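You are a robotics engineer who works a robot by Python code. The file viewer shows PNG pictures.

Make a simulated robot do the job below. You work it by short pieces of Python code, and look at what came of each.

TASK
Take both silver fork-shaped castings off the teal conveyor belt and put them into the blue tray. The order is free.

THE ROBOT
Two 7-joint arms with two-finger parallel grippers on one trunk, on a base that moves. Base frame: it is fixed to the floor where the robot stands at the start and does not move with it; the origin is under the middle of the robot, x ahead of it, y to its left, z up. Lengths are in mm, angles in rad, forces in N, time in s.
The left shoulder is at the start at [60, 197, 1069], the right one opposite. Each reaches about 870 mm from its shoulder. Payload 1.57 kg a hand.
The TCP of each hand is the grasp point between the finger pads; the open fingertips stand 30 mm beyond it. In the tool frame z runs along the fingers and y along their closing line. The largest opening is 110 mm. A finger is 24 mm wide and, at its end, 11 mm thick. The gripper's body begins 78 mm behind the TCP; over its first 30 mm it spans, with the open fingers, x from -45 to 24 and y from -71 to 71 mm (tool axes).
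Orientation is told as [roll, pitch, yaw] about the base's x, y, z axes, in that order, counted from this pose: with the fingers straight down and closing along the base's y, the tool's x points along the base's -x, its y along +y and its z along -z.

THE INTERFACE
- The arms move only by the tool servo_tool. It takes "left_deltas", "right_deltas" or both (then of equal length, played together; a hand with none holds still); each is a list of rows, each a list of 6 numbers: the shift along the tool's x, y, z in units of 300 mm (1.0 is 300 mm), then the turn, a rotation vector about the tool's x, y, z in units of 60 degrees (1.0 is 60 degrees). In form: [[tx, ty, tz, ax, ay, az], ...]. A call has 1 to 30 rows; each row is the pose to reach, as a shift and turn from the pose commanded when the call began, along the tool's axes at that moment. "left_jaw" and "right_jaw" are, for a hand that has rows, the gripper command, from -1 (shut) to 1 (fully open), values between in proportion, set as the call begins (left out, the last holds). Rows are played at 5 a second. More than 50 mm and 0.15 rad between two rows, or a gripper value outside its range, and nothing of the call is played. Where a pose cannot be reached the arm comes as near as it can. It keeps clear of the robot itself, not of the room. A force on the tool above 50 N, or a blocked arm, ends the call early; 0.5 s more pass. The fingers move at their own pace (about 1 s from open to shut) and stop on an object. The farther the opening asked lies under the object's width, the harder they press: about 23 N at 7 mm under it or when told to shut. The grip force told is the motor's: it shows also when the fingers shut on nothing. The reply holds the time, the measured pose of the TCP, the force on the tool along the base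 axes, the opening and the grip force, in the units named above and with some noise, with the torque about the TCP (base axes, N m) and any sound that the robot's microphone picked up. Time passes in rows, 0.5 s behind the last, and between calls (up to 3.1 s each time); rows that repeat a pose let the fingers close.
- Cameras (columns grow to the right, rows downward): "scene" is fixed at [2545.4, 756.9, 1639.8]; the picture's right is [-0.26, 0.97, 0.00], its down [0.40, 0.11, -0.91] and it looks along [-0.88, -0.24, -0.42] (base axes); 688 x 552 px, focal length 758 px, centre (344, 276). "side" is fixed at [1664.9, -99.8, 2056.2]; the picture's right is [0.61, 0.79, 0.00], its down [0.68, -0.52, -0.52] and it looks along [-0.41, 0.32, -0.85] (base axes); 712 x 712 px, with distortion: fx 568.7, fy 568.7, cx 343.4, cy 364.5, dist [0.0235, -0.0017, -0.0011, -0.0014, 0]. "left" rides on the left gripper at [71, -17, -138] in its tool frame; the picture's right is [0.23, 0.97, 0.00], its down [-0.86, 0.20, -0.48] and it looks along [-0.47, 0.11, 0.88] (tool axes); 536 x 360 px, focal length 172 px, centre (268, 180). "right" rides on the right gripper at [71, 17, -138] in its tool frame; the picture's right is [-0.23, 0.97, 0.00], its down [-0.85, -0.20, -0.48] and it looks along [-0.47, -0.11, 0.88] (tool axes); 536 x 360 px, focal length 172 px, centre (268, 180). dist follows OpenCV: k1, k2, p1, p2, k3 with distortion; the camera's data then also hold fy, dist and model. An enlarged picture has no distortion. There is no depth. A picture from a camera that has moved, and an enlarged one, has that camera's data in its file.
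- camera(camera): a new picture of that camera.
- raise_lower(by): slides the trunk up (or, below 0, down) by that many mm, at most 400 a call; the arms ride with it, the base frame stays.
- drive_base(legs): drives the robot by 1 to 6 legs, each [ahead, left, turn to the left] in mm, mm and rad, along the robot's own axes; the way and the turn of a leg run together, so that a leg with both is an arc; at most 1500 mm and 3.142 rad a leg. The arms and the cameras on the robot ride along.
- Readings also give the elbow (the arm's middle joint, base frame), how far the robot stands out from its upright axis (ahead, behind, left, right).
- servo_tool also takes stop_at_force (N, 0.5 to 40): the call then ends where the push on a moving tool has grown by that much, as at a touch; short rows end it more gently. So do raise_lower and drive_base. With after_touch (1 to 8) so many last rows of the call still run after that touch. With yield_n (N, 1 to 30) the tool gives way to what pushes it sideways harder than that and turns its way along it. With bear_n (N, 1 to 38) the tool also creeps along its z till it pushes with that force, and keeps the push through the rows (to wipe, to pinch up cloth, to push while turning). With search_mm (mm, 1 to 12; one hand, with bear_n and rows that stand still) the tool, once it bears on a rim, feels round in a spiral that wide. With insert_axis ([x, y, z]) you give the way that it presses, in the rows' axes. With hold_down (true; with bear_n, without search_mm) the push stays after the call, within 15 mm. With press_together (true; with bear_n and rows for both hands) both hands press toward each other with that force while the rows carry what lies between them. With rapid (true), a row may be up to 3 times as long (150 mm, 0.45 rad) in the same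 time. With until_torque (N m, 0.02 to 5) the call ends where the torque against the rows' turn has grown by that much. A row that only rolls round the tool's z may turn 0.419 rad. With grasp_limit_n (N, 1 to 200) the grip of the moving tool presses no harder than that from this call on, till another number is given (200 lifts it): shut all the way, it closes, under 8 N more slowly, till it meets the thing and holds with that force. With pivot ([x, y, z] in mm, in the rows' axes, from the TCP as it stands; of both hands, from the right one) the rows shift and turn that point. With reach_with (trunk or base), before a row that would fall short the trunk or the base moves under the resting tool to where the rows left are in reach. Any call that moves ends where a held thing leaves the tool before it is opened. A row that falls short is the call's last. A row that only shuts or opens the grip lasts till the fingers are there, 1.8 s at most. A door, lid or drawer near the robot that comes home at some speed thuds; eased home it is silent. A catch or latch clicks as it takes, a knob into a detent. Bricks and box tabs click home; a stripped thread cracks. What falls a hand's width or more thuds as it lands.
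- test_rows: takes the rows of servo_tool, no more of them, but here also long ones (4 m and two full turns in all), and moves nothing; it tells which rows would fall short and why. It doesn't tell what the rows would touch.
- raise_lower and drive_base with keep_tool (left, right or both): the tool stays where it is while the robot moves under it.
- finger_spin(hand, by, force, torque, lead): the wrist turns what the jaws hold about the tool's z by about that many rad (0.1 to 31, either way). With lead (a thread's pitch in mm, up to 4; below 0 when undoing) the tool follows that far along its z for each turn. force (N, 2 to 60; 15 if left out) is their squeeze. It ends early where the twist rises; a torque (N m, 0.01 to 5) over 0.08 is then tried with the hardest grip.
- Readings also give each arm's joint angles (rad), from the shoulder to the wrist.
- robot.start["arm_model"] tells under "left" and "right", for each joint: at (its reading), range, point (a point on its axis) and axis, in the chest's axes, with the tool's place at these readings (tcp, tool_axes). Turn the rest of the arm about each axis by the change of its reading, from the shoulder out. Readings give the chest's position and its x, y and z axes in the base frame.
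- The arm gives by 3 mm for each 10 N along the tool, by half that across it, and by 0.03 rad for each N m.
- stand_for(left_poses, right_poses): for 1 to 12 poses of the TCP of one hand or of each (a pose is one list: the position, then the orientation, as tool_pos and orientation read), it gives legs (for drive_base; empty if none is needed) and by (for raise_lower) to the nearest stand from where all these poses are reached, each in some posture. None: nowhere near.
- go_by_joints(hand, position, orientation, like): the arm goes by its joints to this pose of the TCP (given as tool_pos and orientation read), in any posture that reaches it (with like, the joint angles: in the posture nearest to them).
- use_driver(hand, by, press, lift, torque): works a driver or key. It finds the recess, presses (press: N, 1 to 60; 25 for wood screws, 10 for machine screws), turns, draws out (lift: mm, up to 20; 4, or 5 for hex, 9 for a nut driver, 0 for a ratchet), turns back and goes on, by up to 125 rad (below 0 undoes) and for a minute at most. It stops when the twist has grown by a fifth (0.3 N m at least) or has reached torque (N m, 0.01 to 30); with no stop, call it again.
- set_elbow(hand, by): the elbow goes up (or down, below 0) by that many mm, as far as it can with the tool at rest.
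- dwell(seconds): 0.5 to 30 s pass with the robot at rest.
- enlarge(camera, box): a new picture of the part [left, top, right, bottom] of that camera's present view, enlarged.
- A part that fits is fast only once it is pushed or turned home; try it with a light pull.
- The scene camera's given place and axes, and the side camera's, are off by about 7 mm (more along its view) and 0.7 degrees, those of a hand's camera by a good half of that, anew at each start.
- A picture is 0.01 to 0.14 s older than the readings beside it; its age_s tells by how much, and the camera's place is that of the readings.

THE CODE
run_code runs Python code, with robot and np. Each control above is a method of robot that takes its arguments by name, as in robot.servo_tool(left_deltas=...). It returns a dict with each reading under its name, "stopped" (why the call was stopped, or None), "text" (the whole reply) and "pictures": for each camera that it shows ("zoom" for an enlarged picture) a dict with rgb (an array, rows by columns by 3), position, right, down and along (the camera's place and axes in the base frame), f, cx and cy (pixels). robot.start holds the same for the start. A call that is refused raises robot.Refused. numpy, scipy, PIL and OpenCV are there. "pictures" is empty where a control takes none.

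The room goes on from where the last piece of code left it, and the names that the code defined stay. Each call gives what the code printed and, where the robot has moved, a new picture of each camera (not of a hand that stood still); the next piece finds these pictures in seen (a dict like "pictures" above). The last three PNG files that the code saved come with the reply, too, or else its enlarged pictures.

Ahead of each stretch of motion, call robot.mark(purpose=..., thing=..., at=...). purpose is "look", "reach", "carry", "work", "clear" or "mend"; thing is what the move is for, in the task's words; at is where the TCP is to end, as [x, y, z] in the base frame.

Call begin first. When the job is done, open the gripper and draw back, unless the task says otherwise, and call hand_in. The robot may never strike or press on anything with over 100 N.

Request:
begin()

```text
The code runs in /workdir/runs/start0.
time_s: 0.0
left_tool_pos: [328.7, 485.6, 1144.8]
left_orientation: [0.0, -0.001, 0.0]
left_wrist_force: [0.6, 0.3, 0.2]
left_wrist_torque: [0.02, -0.03, 0.03]
left_gripper_width: 109.9
left_grip_force: 0.1
left_joint angles: [0.63, 0.15, -0.22, 1.48, 0.033, 1.513, -0.85]
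left_elbow: [122.1, 246.2, 1369.5]
right_tool_pos: [377.0, 50.1, 1164.1]
right_orientation: [-0.002, 0.002, 0.0]
right_wrist_force: [0.2, 0.9, 0.2]
right_wrist_torque: [0.03, -0.01, -0.01]
right_gripper_width: 110.1
right_grip_force: 0.1
right_joint angles: [-0.466, 0.185, 0.23, 1.372, -0.042, 1.588, 0.691]
right_elbow: [135.4, -148.9, 1367.8]
trunk travel left (down, up): [-564.0, 426.0]
robot x, y, heading: [1.8, 2.6, -0.001]
stands out: [430.0, 290.0, 557.0, 286.0]
chest position: [2.3, 1.3, 1068.6]
chest axes: [[1.0, 0.0, -0.0014], [0.0, 1.0, -0.0016], [0.0014, 0.0016, 1.0]]
at 0 s; pictures: scene, right, left, side
```

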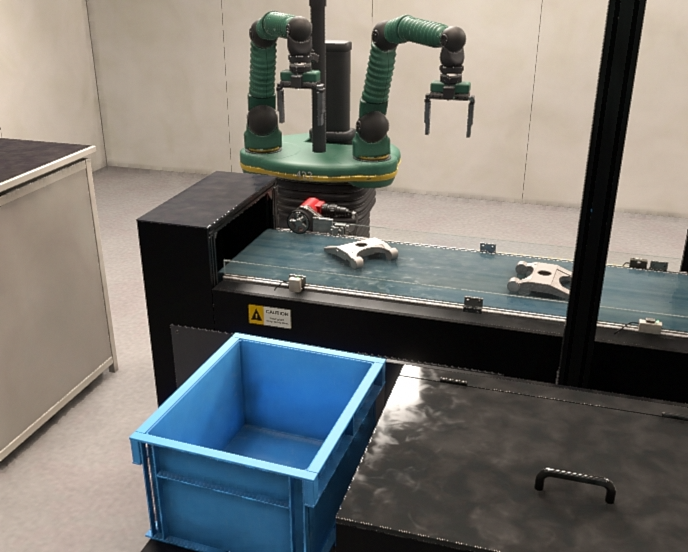

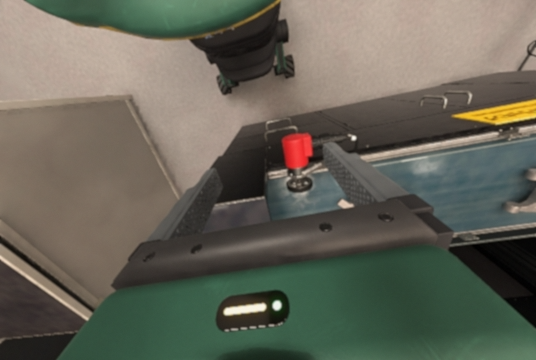

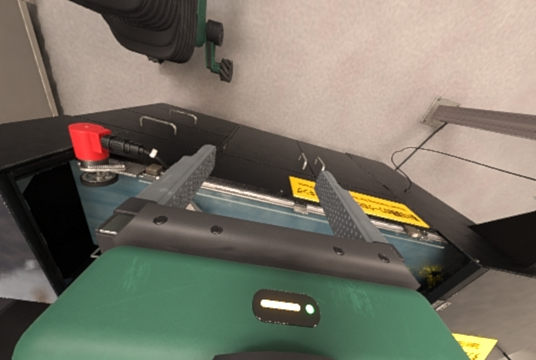

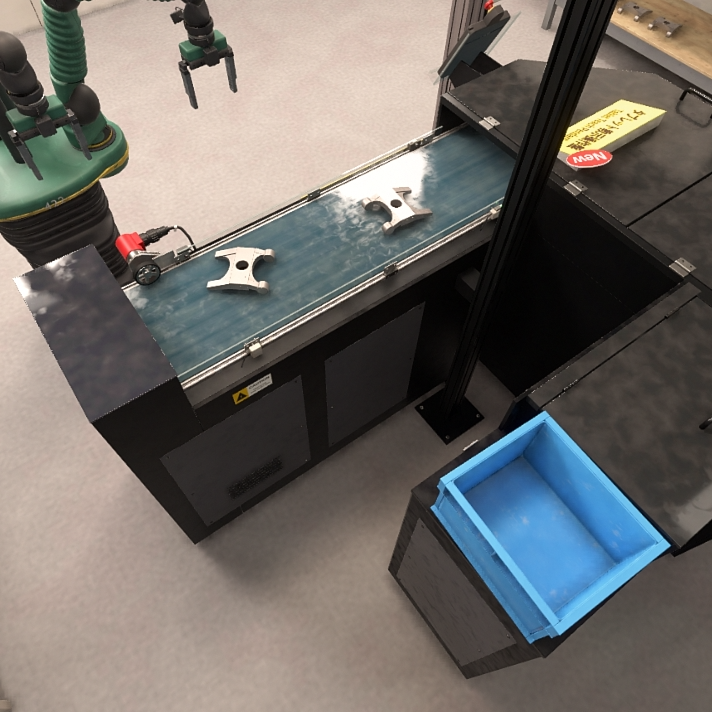

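```python
import json
from PIL import Image
print(robot.start.keys())
for k,v in robot.start.items():
    if k not in('pictures','text'): print(k, v)
for k,p in robot.start['pictures'].items():
    print(k,{a:b for a,b in p.items() if a!='rgb'})
z1=robot.enlarge(camera='side',box=[190,220,300,330])
z2=robot.enlarge(camera='side',box=[345,155,455,265])
z3=robot.enlarge(camera='scene',box=[310,205,420,295])
print(z1['text'])
```

```text
dict_keys(['stopped', 'text', 'time_s', 'left_tool_pos', 'left_orientation', 'left_wrist_force', 'left_wrist_torque', 'left_gripper_width', 'left_grip_force', 'left_joint angles', 'left_elbow', 'right_tool_pos', 'right_orientation', 'right_wrist_force', 'right_wrist_torque', 'right_gripper_width', 'right_grip_force', 'right_joint angles', 'right_elbow', 'trunk travel left (down, up)', 'robot x, y, heading', 'stands out', 'chest position', 'chest axes', 'pictures', 'arm_model'])
stopped None
time_s 0.0
left_tool_pos [328.7, 485.6, 1144.8]
left_orientation [0.0, -0.001, 0.0]
left_wrist_force [0.6, 0.3, 0.2]
left_wrist_torque [0.02, -0.03, 0.03]
left_gripper_width 109.9
left_grip_force 0.1
left_joint angles [0.63, 0.15, -0.22, 1.48, 0.033, 1.513, -0.85]
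left_elbow [122.1, 246.2, 1369.5]
right_tool_pos [377.0, 50.1, 1164.1]
right_orientation [-0.002, 0.002, 0.0]
right_wrist_force [0.2, 0.9, 0.2]
right_wrist_torque [0.03, -0.01, -0.01]
right_gripper_width 110.1
right_grip_force 0.1
right_joint angles [-0.466, 0.185, 0.23, 1.372, -0.042, 1.588, 0.691]
right_elbow [135.4, -148.9, 1367.8]
trunk travel left (down, up) [-564.0, 426.0]
robot x, y, heading [1.8, 2.6, -0.001]
stands out [430.0, 290.0, 557.0, 286.0]
chest position [2.3, 1.3, 1068.6]
chest axes [[1.0, 0.0, -0.0014], [0.0, 1.0, -0.0016], [0.0014, 0.0016, 1.0]]
arm_model {'left': {'at': [0.62954, 0.14923, -0.22061, 1.48021, 0.03246, 1.51355, -0.84963], 'range': [[-2.25147, 2.25147], [-0.31416, 2.70526], [-2.56563, 2.56563], [0.03491, 2.56563], [-2.86234, 2.86234], [-2.00713, 2.00713], [-3.00197, 3.00197]], 'point': [[58.6, 195.6, -98.6], [58.5, 195.5, 1.4], [69.5, 203.5, 93.5], [118.5, 248.6, 303.5], [185.9, 323.5, 333.7], [324.6, 481.3, 322.6], [324.8, 481.5, 252.6]], 'axis': [[-0.0014, -0.0016, 1.0], [-0.5888, 0.8083, 0.0004], [-0.1188, -0.086, -0.9892], [-0.7494, 0.6613, 0.0325], [-0.6594, -0.7499, 0.053], [-0.7509, 0.6604, 0.0001], [-0.0027, -0.0032, 1.0]], 'slides': [False, False, False, False, False, False, False], 'tcp': [325.3, 482.1, 79.6], 'tool_axes': [[-1.0, 0.0001, -0.0027], [0.0001, 1.0, 0.0032], [0.0027, 0.0032, -1.0]]}, 'right': {'at': [-0.4667, 0.18553, 0.22969, 1.37148, -0.04206, 1.5886, 0.69185], 'range': [[-2.25147, 2.25147], [-0.31416, 2.70526], [-2.56563, 2.56563], [0.03491, 2.56563], [-2.86234, 2.86234], [-2.00713, 2.00713], [-3.00197, 3.00197]], 'point': [[58.6, -198.7, -99.3], [58.5, -198.9, 0.7], [73.7, -191.3, 92.4], [135.9, -151.1, 299.8], [212.5, -89.6, 337.3], [374.5, 44.6, 341.7], [374.7, 44.7, 271.7]], 'axis': [[0.0014, 0.0016, -1.0],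 [-0.4499, 0.8931, 0.0008], [0.1633, 0.0814, 0.9832], [-0.638, 0.7689, 0.0423], [0.7699, 0.6378, 0.0206], [-0.6379, 0.7701, 0.0002], [0.002, 0.0019, -1.0]], 'slides': [False, False, False, False, False, False, False], 'tcp': [375.0, 45.1, 98.7], 'tool_axes': [[-1.0, 0.0, -0.002], [0.0, 1.0, 0.0019], [0.002, 0.0019, -1.0]]}}
scene {'position': array([2545.4,  756.9, 1639.8]), 'right': array([-0.2616,  0.9652,  0.    ]), 'down': array([ 0.4013,  0.1088, -0.9095]), 'along': array([-0.8778, -0.2379, -0.4158]), 'f': 758.3, 'cx': 344.0, 'cy': 276.0, 'age_s': 0.041}
right {'position': array([ 306.1,   66. , 1303.1]), 'right': array([ 2.280e-01,  9.736e-01, -1.000e-04]), 'down': array([ 0.8546, -0.2001,  0.4791]), 'along': array([ 0.4664, -0.1095, -0.8778]), 'f': 171.7, 'cx': 268.0, 'cy': 180.0, 'age_s': 0.036}
left {'position': array([ 258. ,  469.4, 1281.4]), 'right': array([-2.260e-01,  9.741e-01, -7.000e-04]), 'down': array([0.8553, 0.1988, 0.4784]), 'along': array([ 0.4661,  0.1076, -0.8782]), 'f': 171.7, 'cx': 268.0, 'cy': 180.0, 'age_s': 0.025}
side {'position': array([1664.9,  -99.8, 2056.2]), 'right': array([0.6114, 0.7913, 0.    ]), 'down': array([ 0.6758, -0.5222, -0.5202]), 'along': array([-0.4117,  0.3181, -0.854 ]), 'f': 568.7, 'cx': 343.4, 'cy': 364.5, 'fy': 568.7, 'dist': array([ 0.0235, -0.0017, -0.0011, -0.0014,  0.    ]), 'model': 'radial', 'age_s': 0.044}
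6.49 times; it has an f, cx and cy of its own
at 0 s; pictures: 002_zoom.png, 003_zoom.png, 004_zoom.png
```

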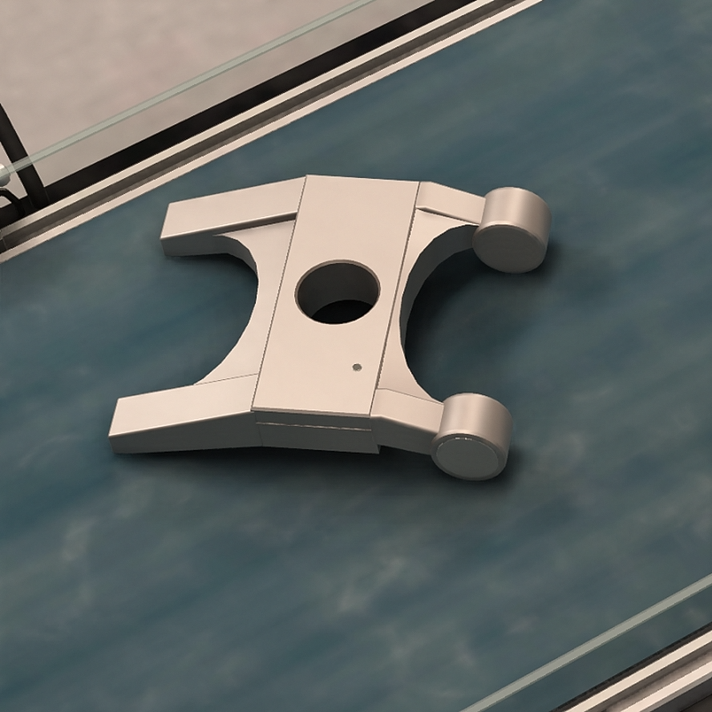

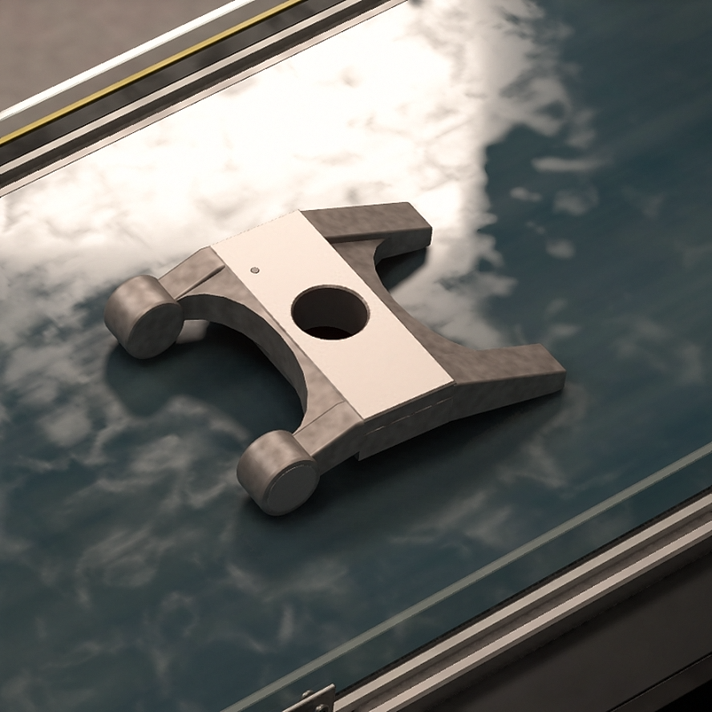

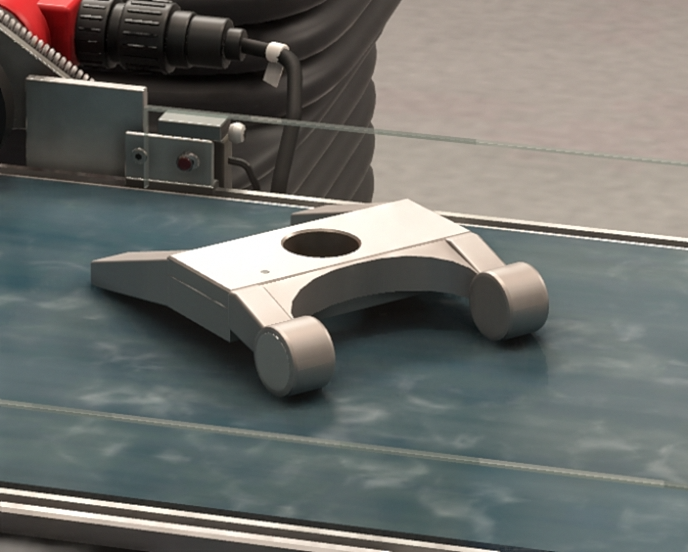

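```python
z4=robot.enlarge(camera='scene',box=[490,235,600,325])
z5=robot.enlarge(camera='scene',box=[110,310,410,550])
z6=robot.enlarge(camera='side',box=[380,390,690,700])
for z in (z1,z2,z3,z4,z5,z6):
    print(z['pictures'].keys(), {a:b for a,b in z['pictures']['zoom'].items() if a!='rgb'}, z['pictures']['zoom']['rgb'].shape)
```

```text
dict_keys(['zoom']) {'position': array([1664.9,  -99.8, 2056.2]), 'right': array([0.6114, 0.7913, 0.    ]), 'down': array([ 0.6758, -0.5222, -0.5202]), 'along': array([-0.4117,  0.3181, -0.854 ]), 'f': 3688.2, 'cx': 992.2, 'cy': 934.6, 'age_s': 0.044} (712, 712, 3)
dict_keys(['zoom']) {'position': array([1664.9,  -99.8, 2056.2]), 'right': array([0.6114, 0.7913, 0.    ]), 'down': array([ 0.6758, -0.5222, -0.5202]), 'along': array([-0.4117,  0.3181, -0.854 ]), 'f': 3685.4, 'cx': -10.8, 'cy': 1353.4, 'age_s': 0.044} (712, 712, 3)
dict_keys(['zoom']) {'position': array([2545.4,  756.9, 1639.8]), 'right': array([-0.2616,  0.9652,  0.    ]), 'down': array([ 0.4013,  0.1088, -0.9095]), 'along': array([-0.8778, -0.2379, -0.4158]), 'f': 4650.9, 'cx': 215.2, 'cy': 435.5, 'age_s': 0.041} (552, 688, 3)
dict_keys(['zoom']) {'position': array([2545.4,  756.9, 1639.8]), 'right': array([-0.2616,  0.9652,  0.    ]), 'down': array([ 0.4013,  0.1088, -0.9095]), 'along': array([-0.8778, -0.2379, -0.4158]), 'f': 4650.9, 'cx': -888.8, 'cy': 251.5, 'age_s': 0.041} (552, 688, 3)
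dict_keys(['zoom']) {'position': array([2545.4,  756.9, 1639.8]), 'right': array([-0.2616,  0.9652,  0.    ]), 'down': array([ 0.4013,  0.1088, -0.9095]), 'along': array([-0.8778, -0.2379, -0.4158]), 'f': 1739.0, 'cx': 536.6, 'cy': -77.2, 'age_s': 0.041} (552, 688, 3)
dict_keys(['zoom']) {'position': array([1664.9,  -99.8, 2056.2]), 'right': array([0.6114, 0.7913, 0.    ]), 'down': array([ 0.6758, -0.5222, -0.5202]), 'along': array([-0.4117,  0.3181, -0.854 ]), 'f': 1314.2, 'cx': -84.6, 'cy': -59.0, 'age_s': 0.044} (712, 712, 3)
at 0 s; pictures: 005_zoom.png, 006_zoom.png, 007_zoom.png
```

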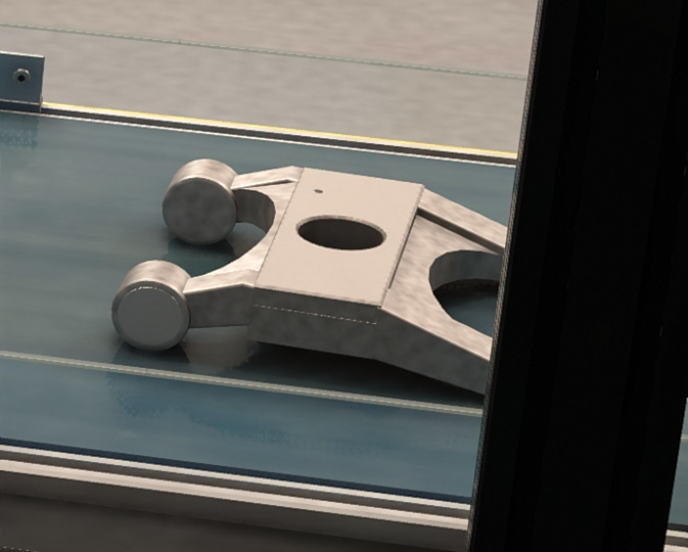

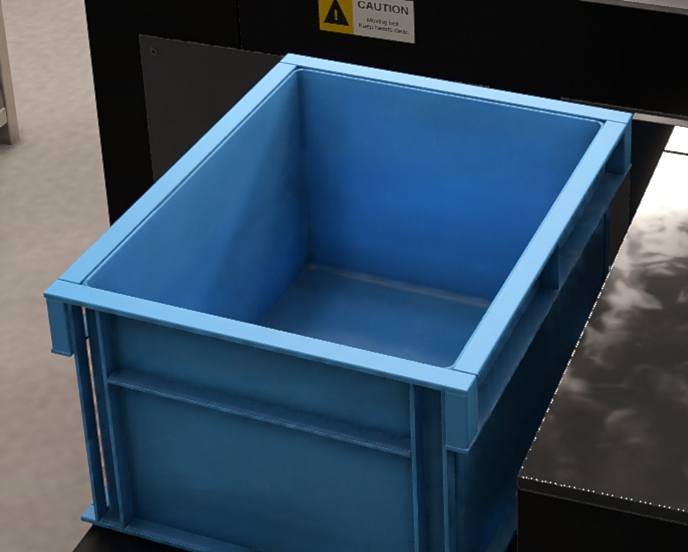

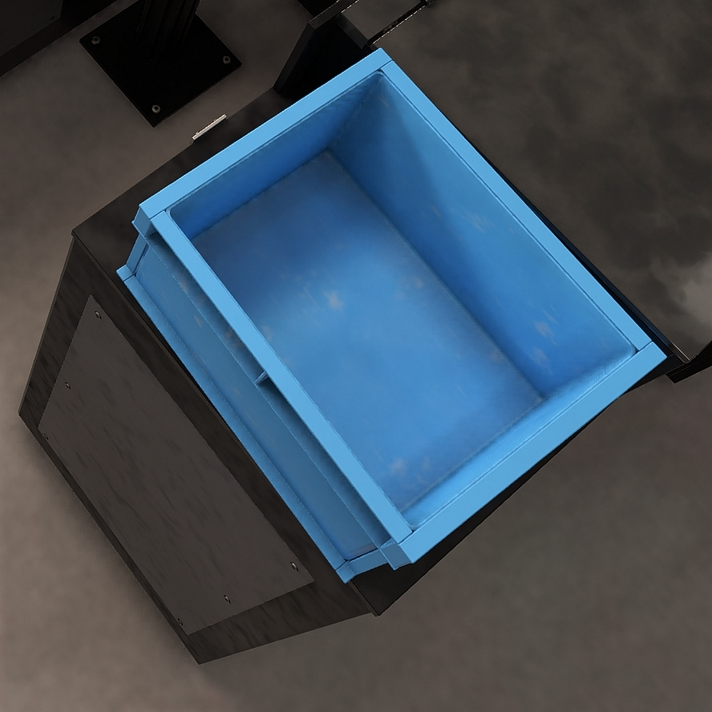

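```python
import cv2
def ray(p,u,v):
    if 'dist' in p and p['dist'] is not None:
        K=np.array([[p['f'],0,p['cx']],[0,p.get('fy',p['f']),p['cy']],[0,0,1.]])
        x,y=cv2.undistortPoints(np.array([[[u,v]]],float),K,np.array(p['dist'],float))[0,0]
    else:
        x,y=(u-p['cx'])/p['f'],(v-p['cy'])/p['f']
    d=x*np.array(p['right'])+y*np.array(p['down'])+np.array(p['along'])
    return np.array(p['position'],float),d/np.linalg.norm(d)
def tri(*obs):
    A=np.zeros((3,3));b=np.zeros(3);rs=[ray(*o) for o in obs]
    for o,d in rs:
        M=np.eye(3)-np.outer(d,d);A+=M;b+=M@o
    X=np.linalg.solve(A,b)
    return X,[np.linalg.norm(np.cross(X-o,d)) for o,d in rs]
def onz(p,u,v,z):
    o,d=ray(p,u,v);return o+d*(z-o[2])/d[2]
def proj(p,X):
    X=np.array(X,float)-p['position']
    c=np.array([X@p['right'],X@p['down'],X@p['along']])
    if 'dist' in p and p['dist'] is not None:
        K=np.array([[p['f'],0,p['cx']],[0,p.get('fy',p['f']),p['cy']],[0,0,1.]])
        return cv2.projectPoints(c[None],np.zeros(3),np.zeros(3),K,np.array(p['dist'],float))[0][0,0]
    return np.array([p['cx']+p['f']*c[0]/c[2],p['cy']+p['f']*c[1]/c[2]])
np.set_printoptions(precision=1,suppress=True)
Z=lambda z:z['pictures']['zoom']
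S=robot.start['pictures']['scene'];D=robot.start['pictures']['side']
print('A')
for n,a,b in [('hole',(338,292),(321,243)),('pin',(357,367.5),(264.5,272)),('c_near_fork',(252,409),(169,254)),('c_near_boss',(371,416),(229,290)),('c_far_boss',(419,182),(469,233)),('c_far_fork',(306,175),(408,199)),('tip near top',(108,436),(91,262)),('boss near',(467,456),(272,362))]:
    print(n,*tri((Z(z1),*a),(Z(z3),*b)))
print('B')
for n,a,b in [('hole',(330.5,312),(341,232)),('pin',(255,270),(318.5,191)),('c1',(210,247),(301,167)),('c2',(300,210),(424,185)),('c3',(455,381),(382,306)),('c4',(363,420),(254,288)),('boss near',(293,487),(150,316))]:
    print(n,*tri((Z(z2),*a),(Z(z4),*b)))
print('tray')
for n,a,b in [('c1',(140,206),(287,54)),('c2',(381,48),(632,114)),('c3',(667,356),(469,390)),('c4',(412,562),(45,292)),('floor c1',(192,236),(311,263))]:
    print(n,*tri((Z(z6),*a),(Z(z5),*b)))
```

```text
A
hole [680.  309.2 865.1] [np.float64(11.438187094554154), np.float64(11.438187094554)]
pin [719.4 293.5 865. ] [np.float64(11.28652996166578), np.float64(11.286529961665805)]
c_near_fork [711.4 247.7 865.1] [np.float64(10.934568373736859), np.float64(10.934568373737068)]
c_near_boss [745.  284.2 865.6] [np.float64(11.057563623879293), np.float64(11.057563623879416)]
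c_far_boss [648.8 369.8 864.6] [np.float64(11.875841094014316), np.float64(11.87584109401434)]
c_far_fork [615.1 334.  864.1] [np.float64(11.677257779807961), np.float64(11.67725777980792)]
tip near top [666.7 199.2 838.9] [np.float64(12.050907622483162), np.float64(12.050907622482992)]
boss near [772.1 310.6 846.1] [np.float64(11.106449954489708), np.float64(11.106449954489579)]
B
hole [756.2 794.2 870.1] [np.float64(8.668947632504466), np.float64(8.668947632504619)]
pin [714.5 784.3 869.7] [np.float64(9.118432575289418), np.float64(9.118432575289534)]
c1 [691.2 776.6 870.2] [np.float64(9.58836785924823), np.float64(9.588367859248264)]
c2 [696.7 826.2 869.7] [np.float64(9.048115619996869), np.float64(9.04811561999683)]
c3 [822.  811.5 868.7] [np.float64(8.20163831009625), np.float64(8.201638310095918)]
c4 [815.3 762.8 868. ] [np.float64(8.91481062102479), np.float64(8.914810621025058)]
boss near [815.1 724.  850.7] [np.float64(8.856152005744706), np.float64(8.85615200574463)]
tray
c1 [1480.5  277.3 1006.1] [np.float64(4.547500314448405), np.float64(4.547500314448517)]
c2 [1502.9  546.8 1008.3] [np.float64(3.1873199051004764), np.float64(3.1873199051006287)]
c3 [1820.5  522.2 1010.2] [np.float64(0.2256862081465499), np.float64(0.22568620814652965)]
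c4 [1798.1  251.8 1007.9] [np.float64(1.7047714046347056), np.float64(1.7047714046348088)]
floor c1 [1521.7  326.6  867.9] [np.float64(27.280396848162788), np.float64(27.280396848162983)]
at 0 s; pictures: none, as the robot has not moved
```

```python
z7=robot.enlarge(camera='scene',box=[260,40,490,160])
z8=robot.enlarge(camera='side',box=[0,0,250,250])
z9=robot.enlarge(camera='scene',box=[0,120,400,552])
```

```text
at 0 s; pictures: 008_zoom.png, 009_zoom.png, 010_zoom.png
```

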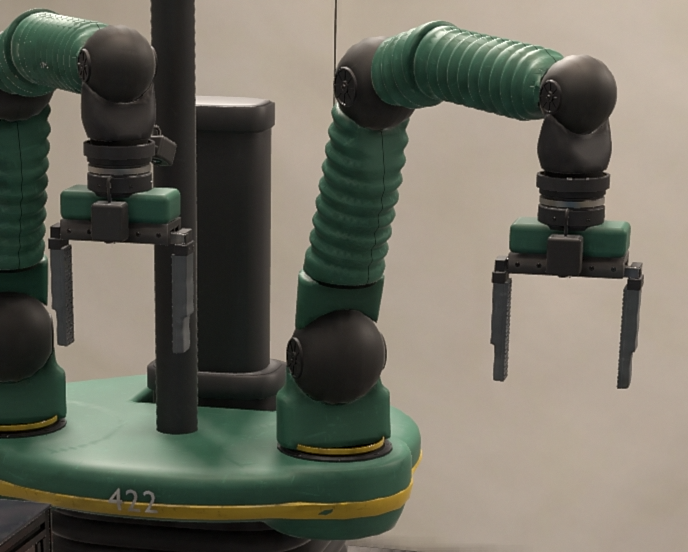

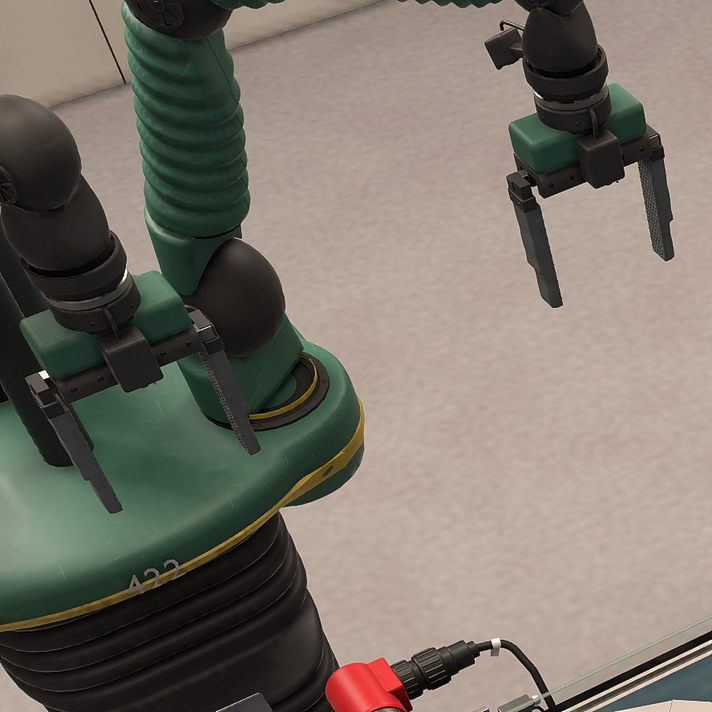

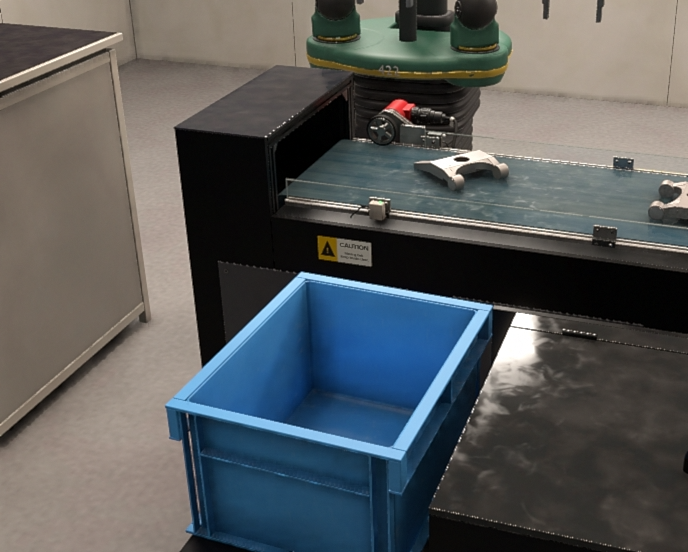

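```python
f1=robot.enlarge(camera='scene',box=[400,70,500,150])
f2=robot.enlarge(camera='scene',box=[255,60,355,140])
f3=robot.enlarge(camera='side',box=[160,20,260,120])
f4=robot.enlarge(camera='side',box=[0,90,110,200])
def save(name,*ims):
    h=max(i.shape[0] for i in ims)
    Image.fromarray(np.hstack([np.pad(i,((0,h-i.shape[0]),(0,0),(0,0))) for i in ims]).astype(np.uint8)).save(name)
save('a.png',Z(f1)['rgb'],Z(f2)['rgb'])
save('b.png',Z(f3)['rgb'])
save('c.png',Z(f4)['rgb'])
for h,fs in (('left',(f1,f3)),('right',(f2,f4))):
    P=np.array(robot.start[h+'_tool_pos'])
    for f in fs:
        print(h,[proj(Z(f),P+[12,s*60.5,-30]) for s in (-1,1)])
```

```text
left [array([214.1, 382. ]), array([498.4, 399.7])]
left [array([241.9, 618.8]), array([518.8, 498.5])]
right [array([209.5, 371. ]), array([474.3, 387.2])]
right [array([250.8, 582.6]), array([563.5, 445.6])]
at 0 s; pictures: a.png, b.png, c.png
```

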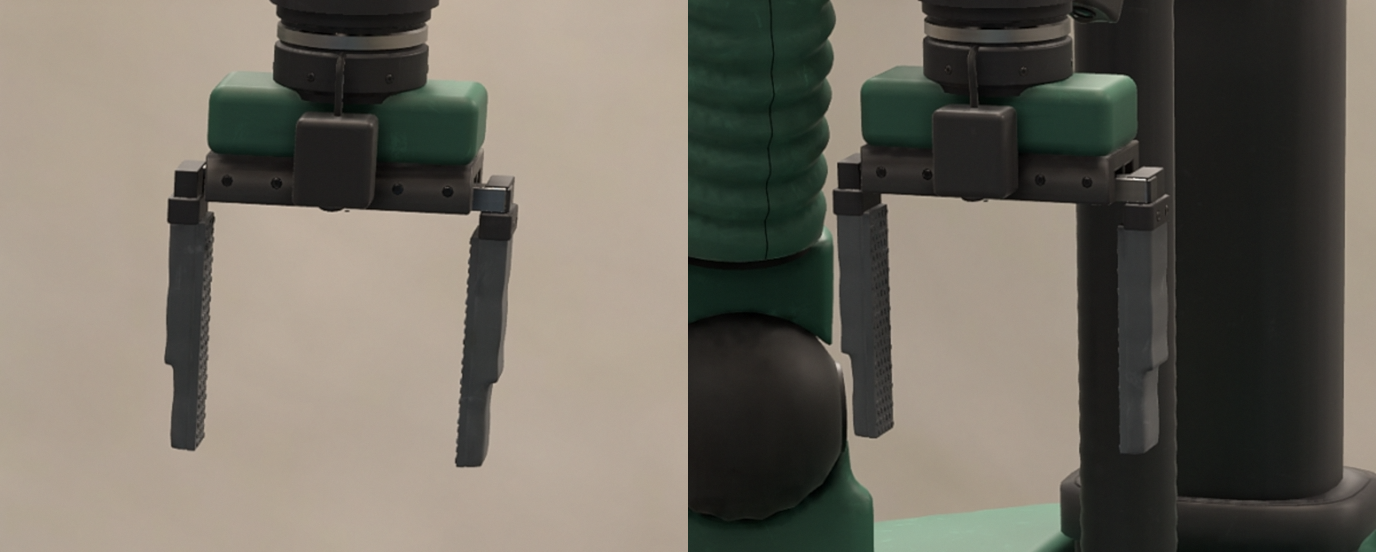

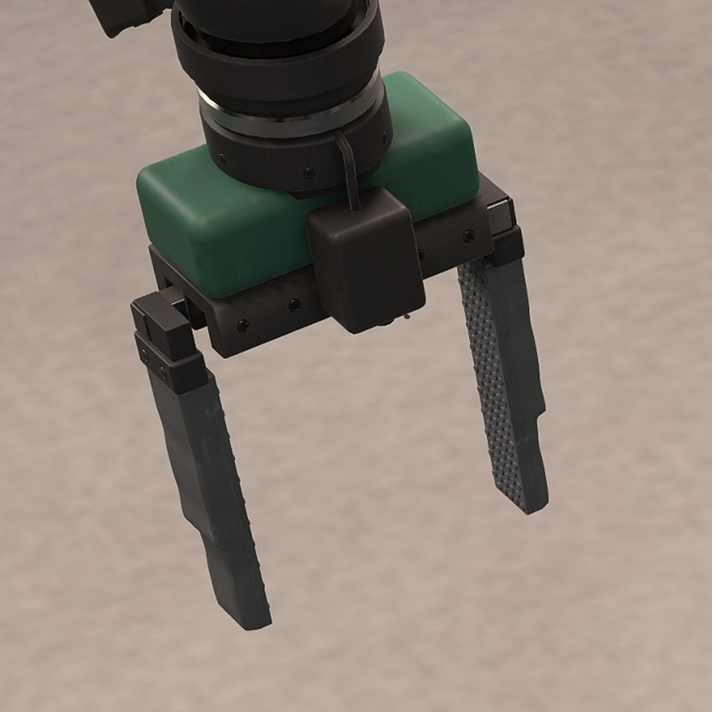

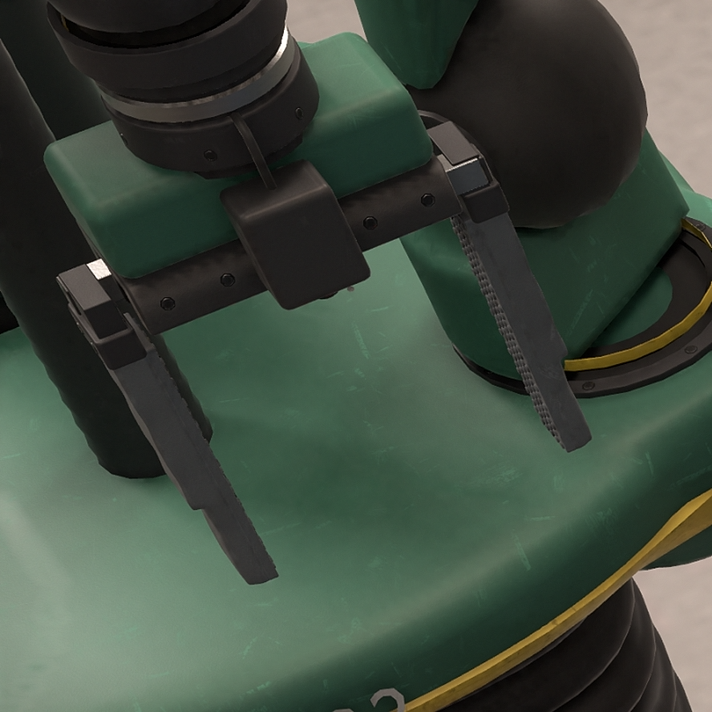

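```python
from scipy.optimize import least_squares
from scipy.spatial.transform import Rotation as Rot
PL=np.array(robot.start['left_tool_pos']);PR=np.array(robot.start['right_tool_pos'])
known=[('scene',Z(f1),(182.5,449),PL+[11,-60.5,-30]),('scene',Z(f1),(468,467),PL+[11,60.5,-30]),
('scene',Z(f2),(177,437),PR+[11,-60.5,-30]),('scene',Z(f2),(445,453),PR+[11,60.5,-30]),
('side',Z(f3),(260,627),PL+[11,-60.5,-30]),('side',Z(f3),(538,510),PL+[11,60.5,-30]),
('side',Z(f4),(265,581),PR+[11,-60.5,-30]),('side',Z(f4),(580,446),PR+[11,60.5,-30])]
pairs={}
for n,a,b in [('hole',(338,292),(321,243)),('pin',(357,367.5),(264.5,272)),('c_near_fork',(252,409),(169,254)),('c_near_boss',(371,416),(229,290)),('c_far_boss',(419,182),(469,233)),('c_far_fork',(306,175),(408,199)),('tip',(108,436),(91,262)),('boss',(467,456),(272,362))]:
    pairs['A'+n]=(Z(z1),a,Z(z3),b)
for n,a,b in [('hole',(330.5,312),(341,232)),('pin',(255,270),(318.5,191)),('c1',(210,247),(301,167)),('c2',(300,210),(424,185)),('c3',(455,381),(382,306)),('c4',(363,420),(254,288)),('boss',(293,487),(150,316))]:
    pairs['B'+n]=(Z(z2),a,Z(z4),b)
for n,a,b in [('c1',(140,206),(287,54)),('c2',(381,48),(632,114)),('c3',(667,356),(469,390)),('c4',(412,562),(45,292))]:
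    pairs['T'+n]=(Z(z6),a,Z(z5),b)
def corr(p,x):
    q=dict(p);R=Rot.from_rotvec(x[:3]).as_matrix()
    for k in('right','down','along'):q[k]=R@np.array(p[k])
    q['position']=np.array(p['position'])+x[3:6];return q
def res(x):
    c={'scene':x[:6],'side':x[6:12]};r=[]
    for cam,p,uv,X in known:
        o,d=ray(corr(p,c[cam]),*uv);r+=list(np.cross(X-o,d)/1.0)
    for n,(p,a,q,b) in pairs.items():
        o1,d1=ray(corr(p,c['side']),*a);o2,d2=ray(corr(q,c['scene']),*b)
        nn=np.cross(d1,d2);nn/=np.linalg.norm(nn);r.append((o1-o2)@nn/1.0)
    for k in c: r+=list(c[k][:3]/0.008)+list(c[k][3:]/6)
    return np.array(r)
sol=least_squares(res,np.zeros(12),x_scale=[.01]*3+[5]*3+[.01]*3+[5]*3)
np.set_printoptions(precision=3,suppress=True);print(sol.x,sol.fun)
np.set_printoptions(precision=1,suppress=True)
cS=lambda p:corr(p,sol.x[:6]);cD=lambda p:corr(p,sol.x[6:])
P3={}
for n,(p,a,q,b) in pairs.items():
    X,e=tri((cD(p),*a),(cS(q),*b));P3[n]=X;print(n,X,round(e[0],1))
```

```text
[-0.001  0.011 -0.007 -4.232 -3.799  1.386  0.005  0.     0.008 -0.013
  0.802  0.74 ] [-0.003 -0.224  0.152  0.171 -0.311 -0.593 -0.243  0.09   0.897  0.018
  0.284 -0.435 -0.023  0.256  0.174 -0.028  0.075  0.091 -0.119 -0.218
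  0.143  0.291 -0.053 -0.414 -0.098  0.2   -0.988  0.141  0.668 -0.614
  0.091  0.965 -0.501 -0.435  0.02  -0.581 -0.103  0.831  0.455  0.352
  0.083 -0.435 -0.235 -0.149  1.419 -0.838 -0.705 -0.633  0.231  0.666
  0.02   1.035 -0.002  0.134  0.123]
Ahole [681.2 312.  886.4] 0.0
Apin [720.8 296.5 886.5] 0.1
Ac_near_fork [713.6 251.  887.1] 0.5
Ac_near_boss [746.5 287.2 887.2] 0.1
Ac_far_boss [648.9 372.2 885.3] 0.3
Ac_far_fork [615.9 336.6 885.3] 0.3
Atip [670.1 203.  861.9] 0.0
Aboss [773.1 313.5 867.6] 0.5
Bhole [749.6 795.7 886.8] 0.3
Bpin [707.9 785.9 886.6] 0.2
Bc1 [684.6 778.3 887.1] 0.0
Bc2 [689.4 827.9 886.2] 0.3
Bc3 [815.3 813.  885.2] 0.1
Bc4 [809.3 764.3 884.9] 0.4
Bboss [809.7 725.4 868.2] 0.2
Tc1 [1477.1  280.6 1023.7] 0.2
Tc2 [1497.4  548.2 1023.6] 0.0
Tc3 [1813.4  524.  1024.7] 0.2
Tc4 [1792.2  256.  1024.3] 0.1
at 0 s; pictures: none, as the robot has not moved
```

```python
Sc=cS(S);Dc=cD(D)
print('hood',[tri((Dc,*a),(Sc,*b)) for a,b in [((93,422),(137,220)),((14,278),(216,171)),((178,376),(208,228)),((93,245),(276,176))]])
print('conv floor',[onz(Dc,*a,0) for a in [(196,544),(330,462),(440,388)]])
print('post plate',[onz(Dc,*a,0) for a in [(415,407),(446,445),(484,417)]])
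q=cD(Z(z6))
print('pedestal floor',[onz(q,*a,0) for a in [(19,415),(199,664)]])
for z in (800,820,840,850,860):
    print('pedestal top',z,[onz(q,*a,z) for a in [(72,231),(379,615)]], 'tray base',[onz(q,*a,z) for a in [(117,271),(345,582)]])
for z in (830,840,850,860):
    print('tray floor',z,[onz(q,*a,z) for a in [(329,149),(544,399)]], onz(cS(Z(z5)),311,263,z))
print('inner rim',[onz(q,*a,1024) for a in [(166,209),(380,69),(640,351),(413,533)]])
print('cabinet',[onz(Sc,*a,0) for a in [(114,373),(0,468)]])
for z in (900,950,1000,1050,1100): print(z,[onz(Sc,*a,z) for a in [(95,147),(0,139),(0,184)]])
Rr=robot.start['pictures']['right']
print('cab R',[onz(Rr,*a,0) for a in [(131,95),(180,195)]],[onz(Rr,*a,0) for a in [(240,126),(520,71)]])
Lr=robot.start['pictures']['left']
print('cab L',[onz(Lr,*a,0) for a in [(35,15),(57,115),(162,103),(440,113)]])
y1=robot.enlarge(camera='right',box=[0,0,360,360])
y2=robot.enlarge(camera='left',box=[0,0,300,200])
y3=robot.enlarge(camera='side',box=[0,356,356,712])
```

```text
hood [(array([ 957.4, -193.2, 1005.8]), [np.float64(0.49233273719312154), np.float64(0.49233273719316145)]), (array([ 496.9, -181.7, 1004.9]), [np.float64(2.1560771986605314), np.float64(2.156077198660976)]), (array([ 961.7,   -3.1, 1003.6]), [np.float64(1.1833551925536985), np.float64(1.183355192553664)]), (array([ 508.1,   11.4, 1006.2]), [np.float64(0.16388914240849467), np.float64(0.163889142408397)])]
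conv floor [array([ 944.3, -195.7,    0. ]), array([983.3, 364.9,   0. ]), array([996.8, 921.6,   0. ])]
post plate [array([1001.1,  781. ,    0. ]), array([1200.2,  768.1,    0. ]), array([1202.5,  972.6,    0. ])]
pedestal floor [array([1424.7,  289.8,    0. ]), array([1827.7,  277.3,    0. ])]
pedestal top 800 [array([1414.9,  291.8,  800. ]), array([1830.7,  279.1,  800. ])] tray base [array([1471.9,  300.4,  800. ]), array([1795.5,  274.8,  800. ])]
pedestal top 820 [array([1418.9,  285.6,  820. ]), array([1828.1,  273.1,  820. ])] tray base [array([1474.9,  294.1,  820. ]), array([1793.4,  268.9,  820. ])]
pedestal top 840 [array([1422.9,  279.4,  840. ]), array([1825.4,  267.1,  840. ])] tray base [array([1478. ,  287.7,  840. ]), array([1791.3,  262.9,  840. ])]
pedestal top 850 [array([1424.9,  276.3,  850. ]), array([1824.1,  264.1,  850. ])] tray base [array([1479.6,  284.6,  850. ]), array([1790.3,  259.9,  850. ])]
pedestal top 860 [array([1426.8,  273.2,  860. ]), array([1822.8,  261.1,  860. ])] tray base [array([1481.1,  281.4,  860. ]), array([1789.2,  257. ,  860. ])]
tray floor 830 [array([1511.8,  542.9,  830. ]), array([1797.7,  520.2,  830. ])] [1466.7  285.   830. ]
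tray floor 840 [array([1513.1,  537.7,  840. ]), array([1796.7,  515.1,  840. ])] [1479.9  290.7  840. ]
tray floor 850 [array([1514.3,  532.5,  850. ]), array([1795.6,  510.1,  850. ])] [1493.2  296.5  850. ]
tray floor 860 [array([1515.5,  527.2,  860. ]), array([1794.5,  505. ,  860. ])] [1506.4  302.3  860. ]
inner rim [array([1491.9,  295.9, 1024. ]), array([1510.9,  531.8, 1024. ]), array([1798.6,  510.7, 1024. ]), array([1779.8,  271.2, 1024. ])]
cabinet [array([ 167. , -854.6,    0. ]), array([ 819.3, -905.4,    0. ])]
900 [array([ -22.9, -926.5,  900. ]), array([  -37.5, -1367.8,   900. ]), array([ 494.3, -962.7,  900. ])]
950 [array([ 150.1, -813.2,  950. ]), array([  136.4, -1224.7,   950. ]), array([ 632.4, -846.9,  950. ])]
1000 [array([ 323.1, -699.9, 1000. ]), array([  310.4, -1081.6,  1000. ]), array([ 770.5, -731.2, 1000. ])]
1050 [array([ 496. , -586.6, 1050. ]), array([ 484.4, -938.6, 1050. ]), array([ 908.6, -615.4, 1050. ])]
1100 [array([ 669. , -473.3, 1100. ]), array([ 658.3, -795.5, 1100. ]), array([1046.6, -499.7, 1100. ])]
cab R [array([ 144.1, -854.2,    0. ]), array([ 967.4, -909.8,    0. ])] [array([ 509.4, -194.2,    0. ]), array([ 591.1, 1660.5,    0. ])]
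cab L [array([ 210.9, -877.5,    0. ]), array([ 766.5, -940.7,    0. ]), array([ 518.5, -214.4,    0. ]), array([ 144.9, 1678.9,    0. ])]
at 0 s; pictures: 015_zoom.png, 016_zoom.png, 017_zoom.png
```

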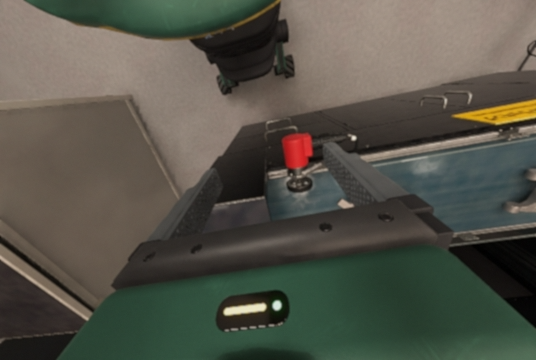

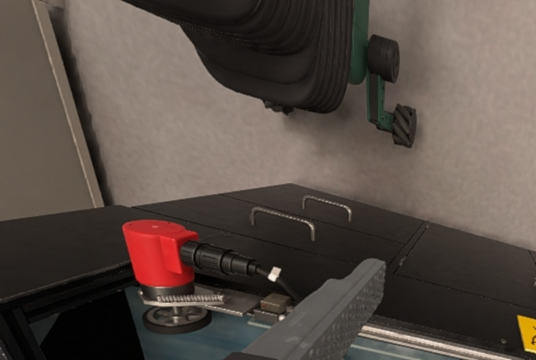

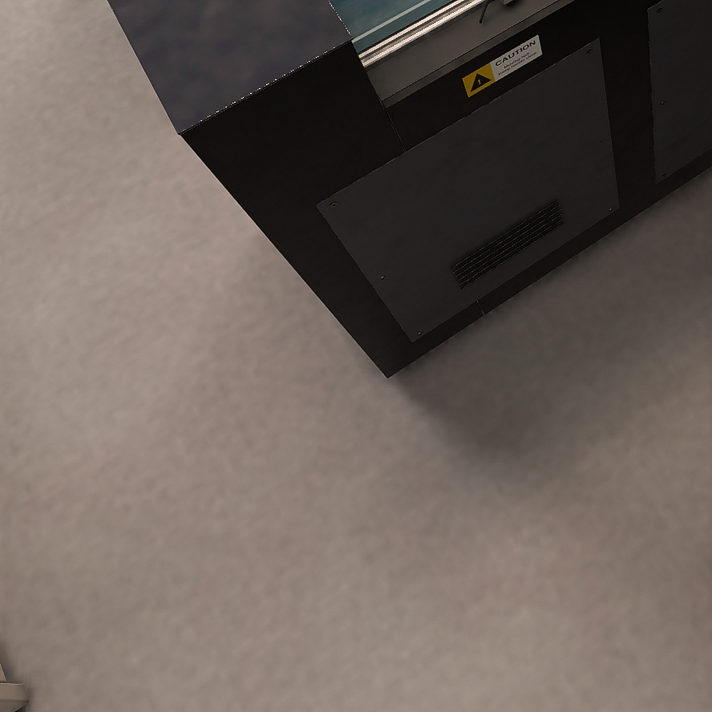

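```python
g1=robot.enlarge(camera='scene',box=[0,120,140,230])
g2=robot.enlarge(camera='scene',box=[0,340,160,480])
g3=robot.enlarge(camera='side',box=[0,632,80,712])
print('wall corner',onz(Sc,105,165,0),onz(Sc,590,211,0))
print('wheels R',[onz(Rr,*a,40) for a in [(218,87),(295,66),(226,95),(291,78)]],[onz(Rr,*a,80) for a in [(289,30)]])
print('wheels L',[onz(Z(y2),*a,40) for a in [(417,127),(403,147)]],onz(Z(y2),399,60,80))
r=robot.stand_for(left_poses=[[750,799,886,0,0,-0.11],[750,799,1000,0,0,-0.11]],right_poses=[[679,309,886,0,0,-0.738],[679,309,1000,0,0,-0.738]])
print(r['text'])
```

```text
wall corner [-2648.6 -2578.      0. ] [-2486.1  1115.9     0. ]
wheels R [array([ 236.3, -250.1,   40. ]), array([237.3, 252.4,  40. ]), array([ 292. , -215.6,   40. ]), array([294.4, 217.9,  40. ])] [array([ 68.1, 240. ,  80. ])]
wheels L [array([225.6, 243.8,  40. ]), array([296. , 203.7,  40. ])] [ 67.  174.8  80. ]
legs: [[225.0, 675.0, 0.0]]
by: 0.0
at 0 s; pictures: scene, side, 018_zoom.png, 019_zoom.png, 020_zoom.png
```

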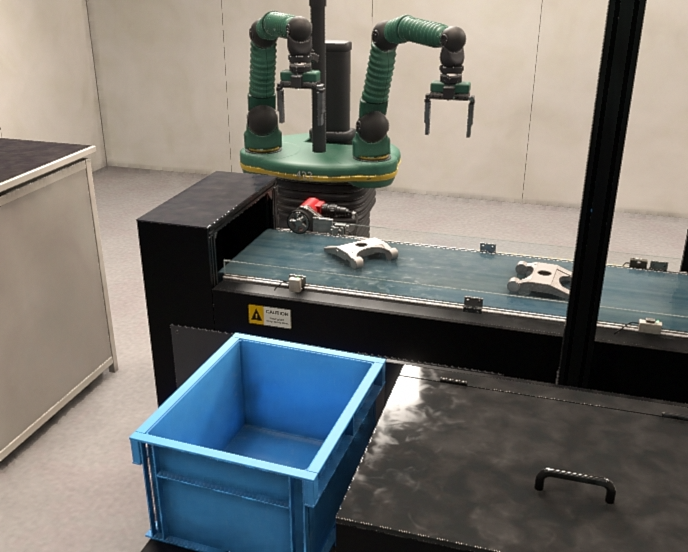

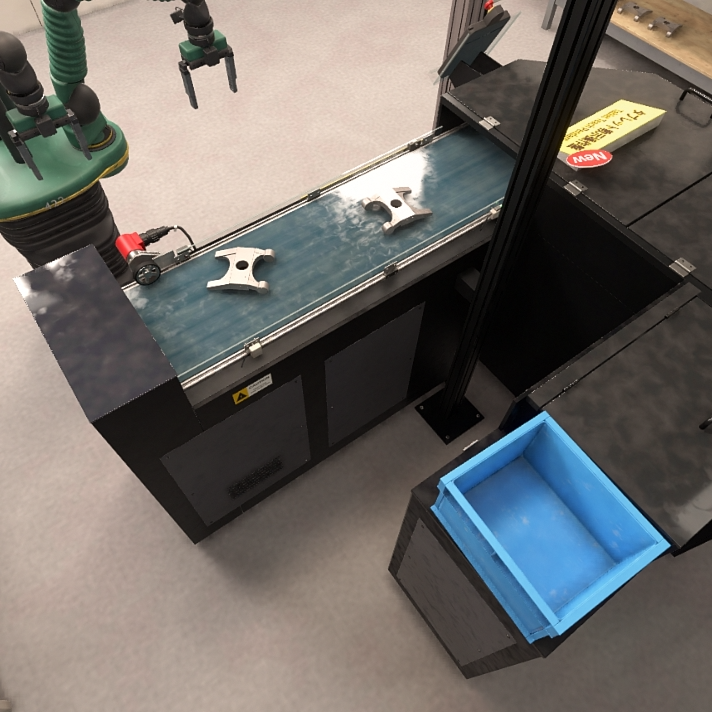

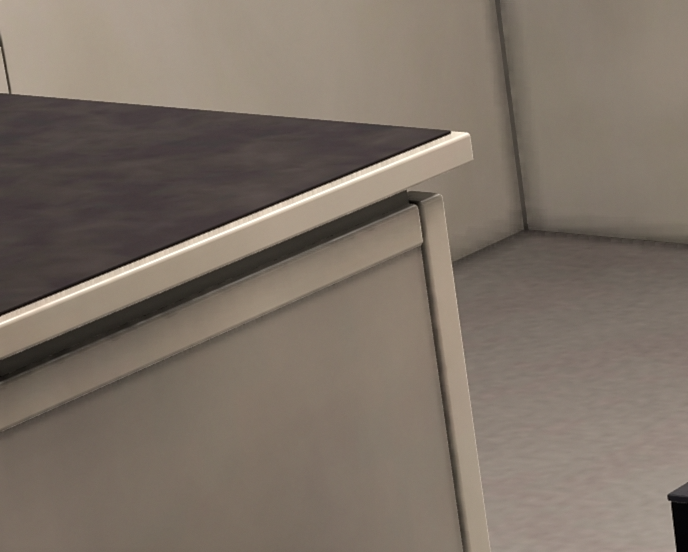

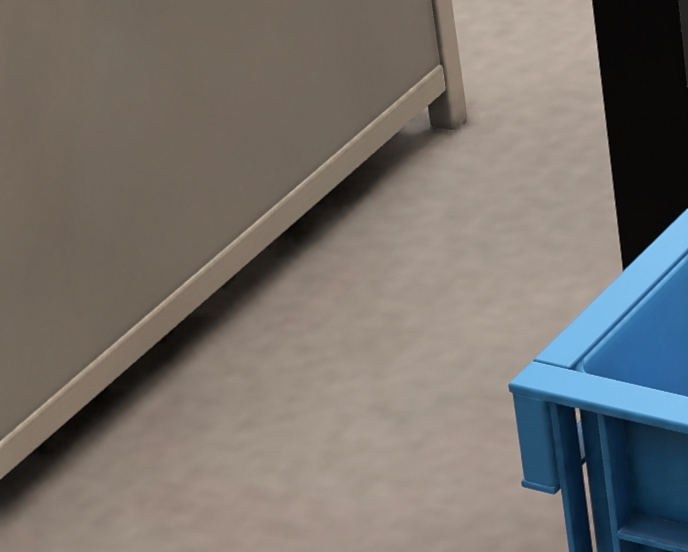

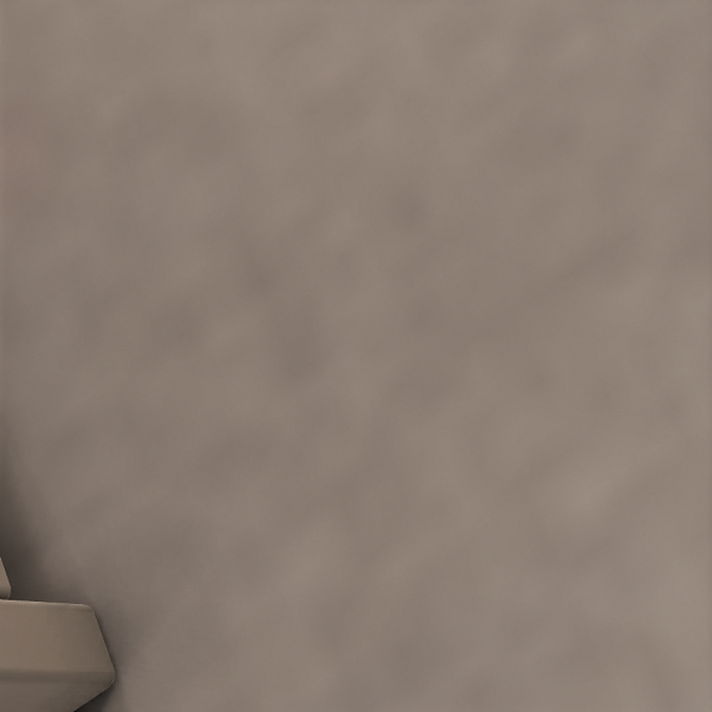

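```python
q=cS(Z(g2));leg=onz(q,456,128,0);print('leg',leg,onz(q,467,122,0),onz(q,431,126,0))
q=cD(Z(g3));print('far leg',onz(q,115,678,0),onz(q,92,605,0),onz(q,115,678,70))
q=cS(Z(g1))
for z in (880,900,920,940,960): print(z,'legtop',onz(q,443,195,z),'top corner',onz(q,470,133,z),'top edge',onz(q,0,324,z),'far',onz(q,0,94,z))
for z in (920,940,960): print(z,'R top edge',onz(Rr,0,243,z),onz(Rr,92,319,z))
# casting geometry in own frame
def frame(h,a,b):
    u=np.r_[(b-a)[:2],0];u/=np.linalg.norm(u);return u
vA=(P3['Ac_near_fork']+P3['Ac_near_boss']-P3['Ac_far_fork']-P3['Ac_far_boss']);vA[2]=0;vA/=np.linalg.norm(vA);uA=np.array([-vA[1],vA[0],0])
vB=(P3['Bc1']+P3['Bc2']-P3['Bc3']-P3['Bc4']);vB[2]=0;vB/=np.linalg.norm(vB);uB=np.array([-vB[1],vB[0],0])
print('uA',uA*1000,'uB',uB*1000,np.arctan2(vA[1],vA[0]),np.arctan2(-vB[1],-vB[0]))
q=cD(Z(z1))
for n,uv,z in [('fork arc',(258,285),882),('boss arc',(400,305),885),('tip n out',(108,436),862),('tip n in',(118,398),862),('tip f in',(160,238),862),('tip f out',(169,203),862),('boss top near o',(474,423),885),('boss top near i',(478,394),885),('boss far top',(517,188),880)]:
    X=onz(q,*uv,z)-P3['Ahole'];print(n,round(X@uA,1),round(X@vA,1))
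for n,a,b in [('tip bottom',(114,452),(91,283)),('block bottom',(379,453),(230,343))]:
    print(n,tri((cD(Z(z1)),*a),(cS(Z(z3)),*b)))
```

```text
leg [ 161.4 -850.2    0. ] [ 147.5 -845.3    0. ] [ 164.5 -877.7    0. ]
far leg [1039.5 -881.2    0. ] [1013.5 -879.6    0. ] [1060.8 -854.6   70. ]
880 legtop [  68.2 -894.3  880. ] top corner [-108.3 -978.9  880. ] top edge [  446.8 -1003.1   880. ] far [ -122.4 -1436.7   880. ]
900 legtop [ 133.2 -851.   900. ] top corner [ -38.7 -933.4  900. ] top edge [ 501.8 -957.   900. ] far [  -52.4 -1379.1   900. ]
920 legtop [ 198.2 -807.8  920. ] top corner [  30.9 -887.9  920. ] top edge [ 556.8 -910.8  920. ] far [   17.5 -1321.6   920. ]
940 legtop [ 263.1 -764.5  940. ] top corner [ 100.5 -842.3  940. ] top edge [ 611.8 -864.7  940. ] far [   87.5 -1264.1   940. ]
960 legtop [ 328.1 -721.2  960. ] top corner [ 170.1 -796.8  960. ] top edge [ 666.9 -818.6  960. ] far [  157.5 -1206.5   960. ]
920 R top edge [ 537.6 -863.3  920. ] [1029.2 -926.8  920. ]
940 R top edge [ 525.5 -814.8  940. ] [ 991.4 -875.   940. ]
960 R top edge [ 513.4 -766.3  960. ] [ 953.7 -823.2  960. ]
uA [658. 753.   0.] uB [-114.8 -993.4    0. ] -0.7181872933283805 -0.11509935609486538
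fork arc -35.3 -5.2
boss arc 26.4 4.0
tip n out -89.3 63.4
tip n in -89.1 43.1
tip f in -88.1 -45.7
tip f out -88.0 -65.9
boss top near o 66.1 64.3
boss top near i 65.5 49.1
boss far top 64.9 -68.9
tip bottom (array([670.9, 203.2, 852. ]), [np.float64(0.08438674653634191), np.float64(0.08438674653640746)])
block bottom (array([745.5, 287.5, 862.1]), [np.float64(0.14377473195420123), np.float64(0.14377473195404888)])
at 0 s; pictures: none, as the robot has not moved
```

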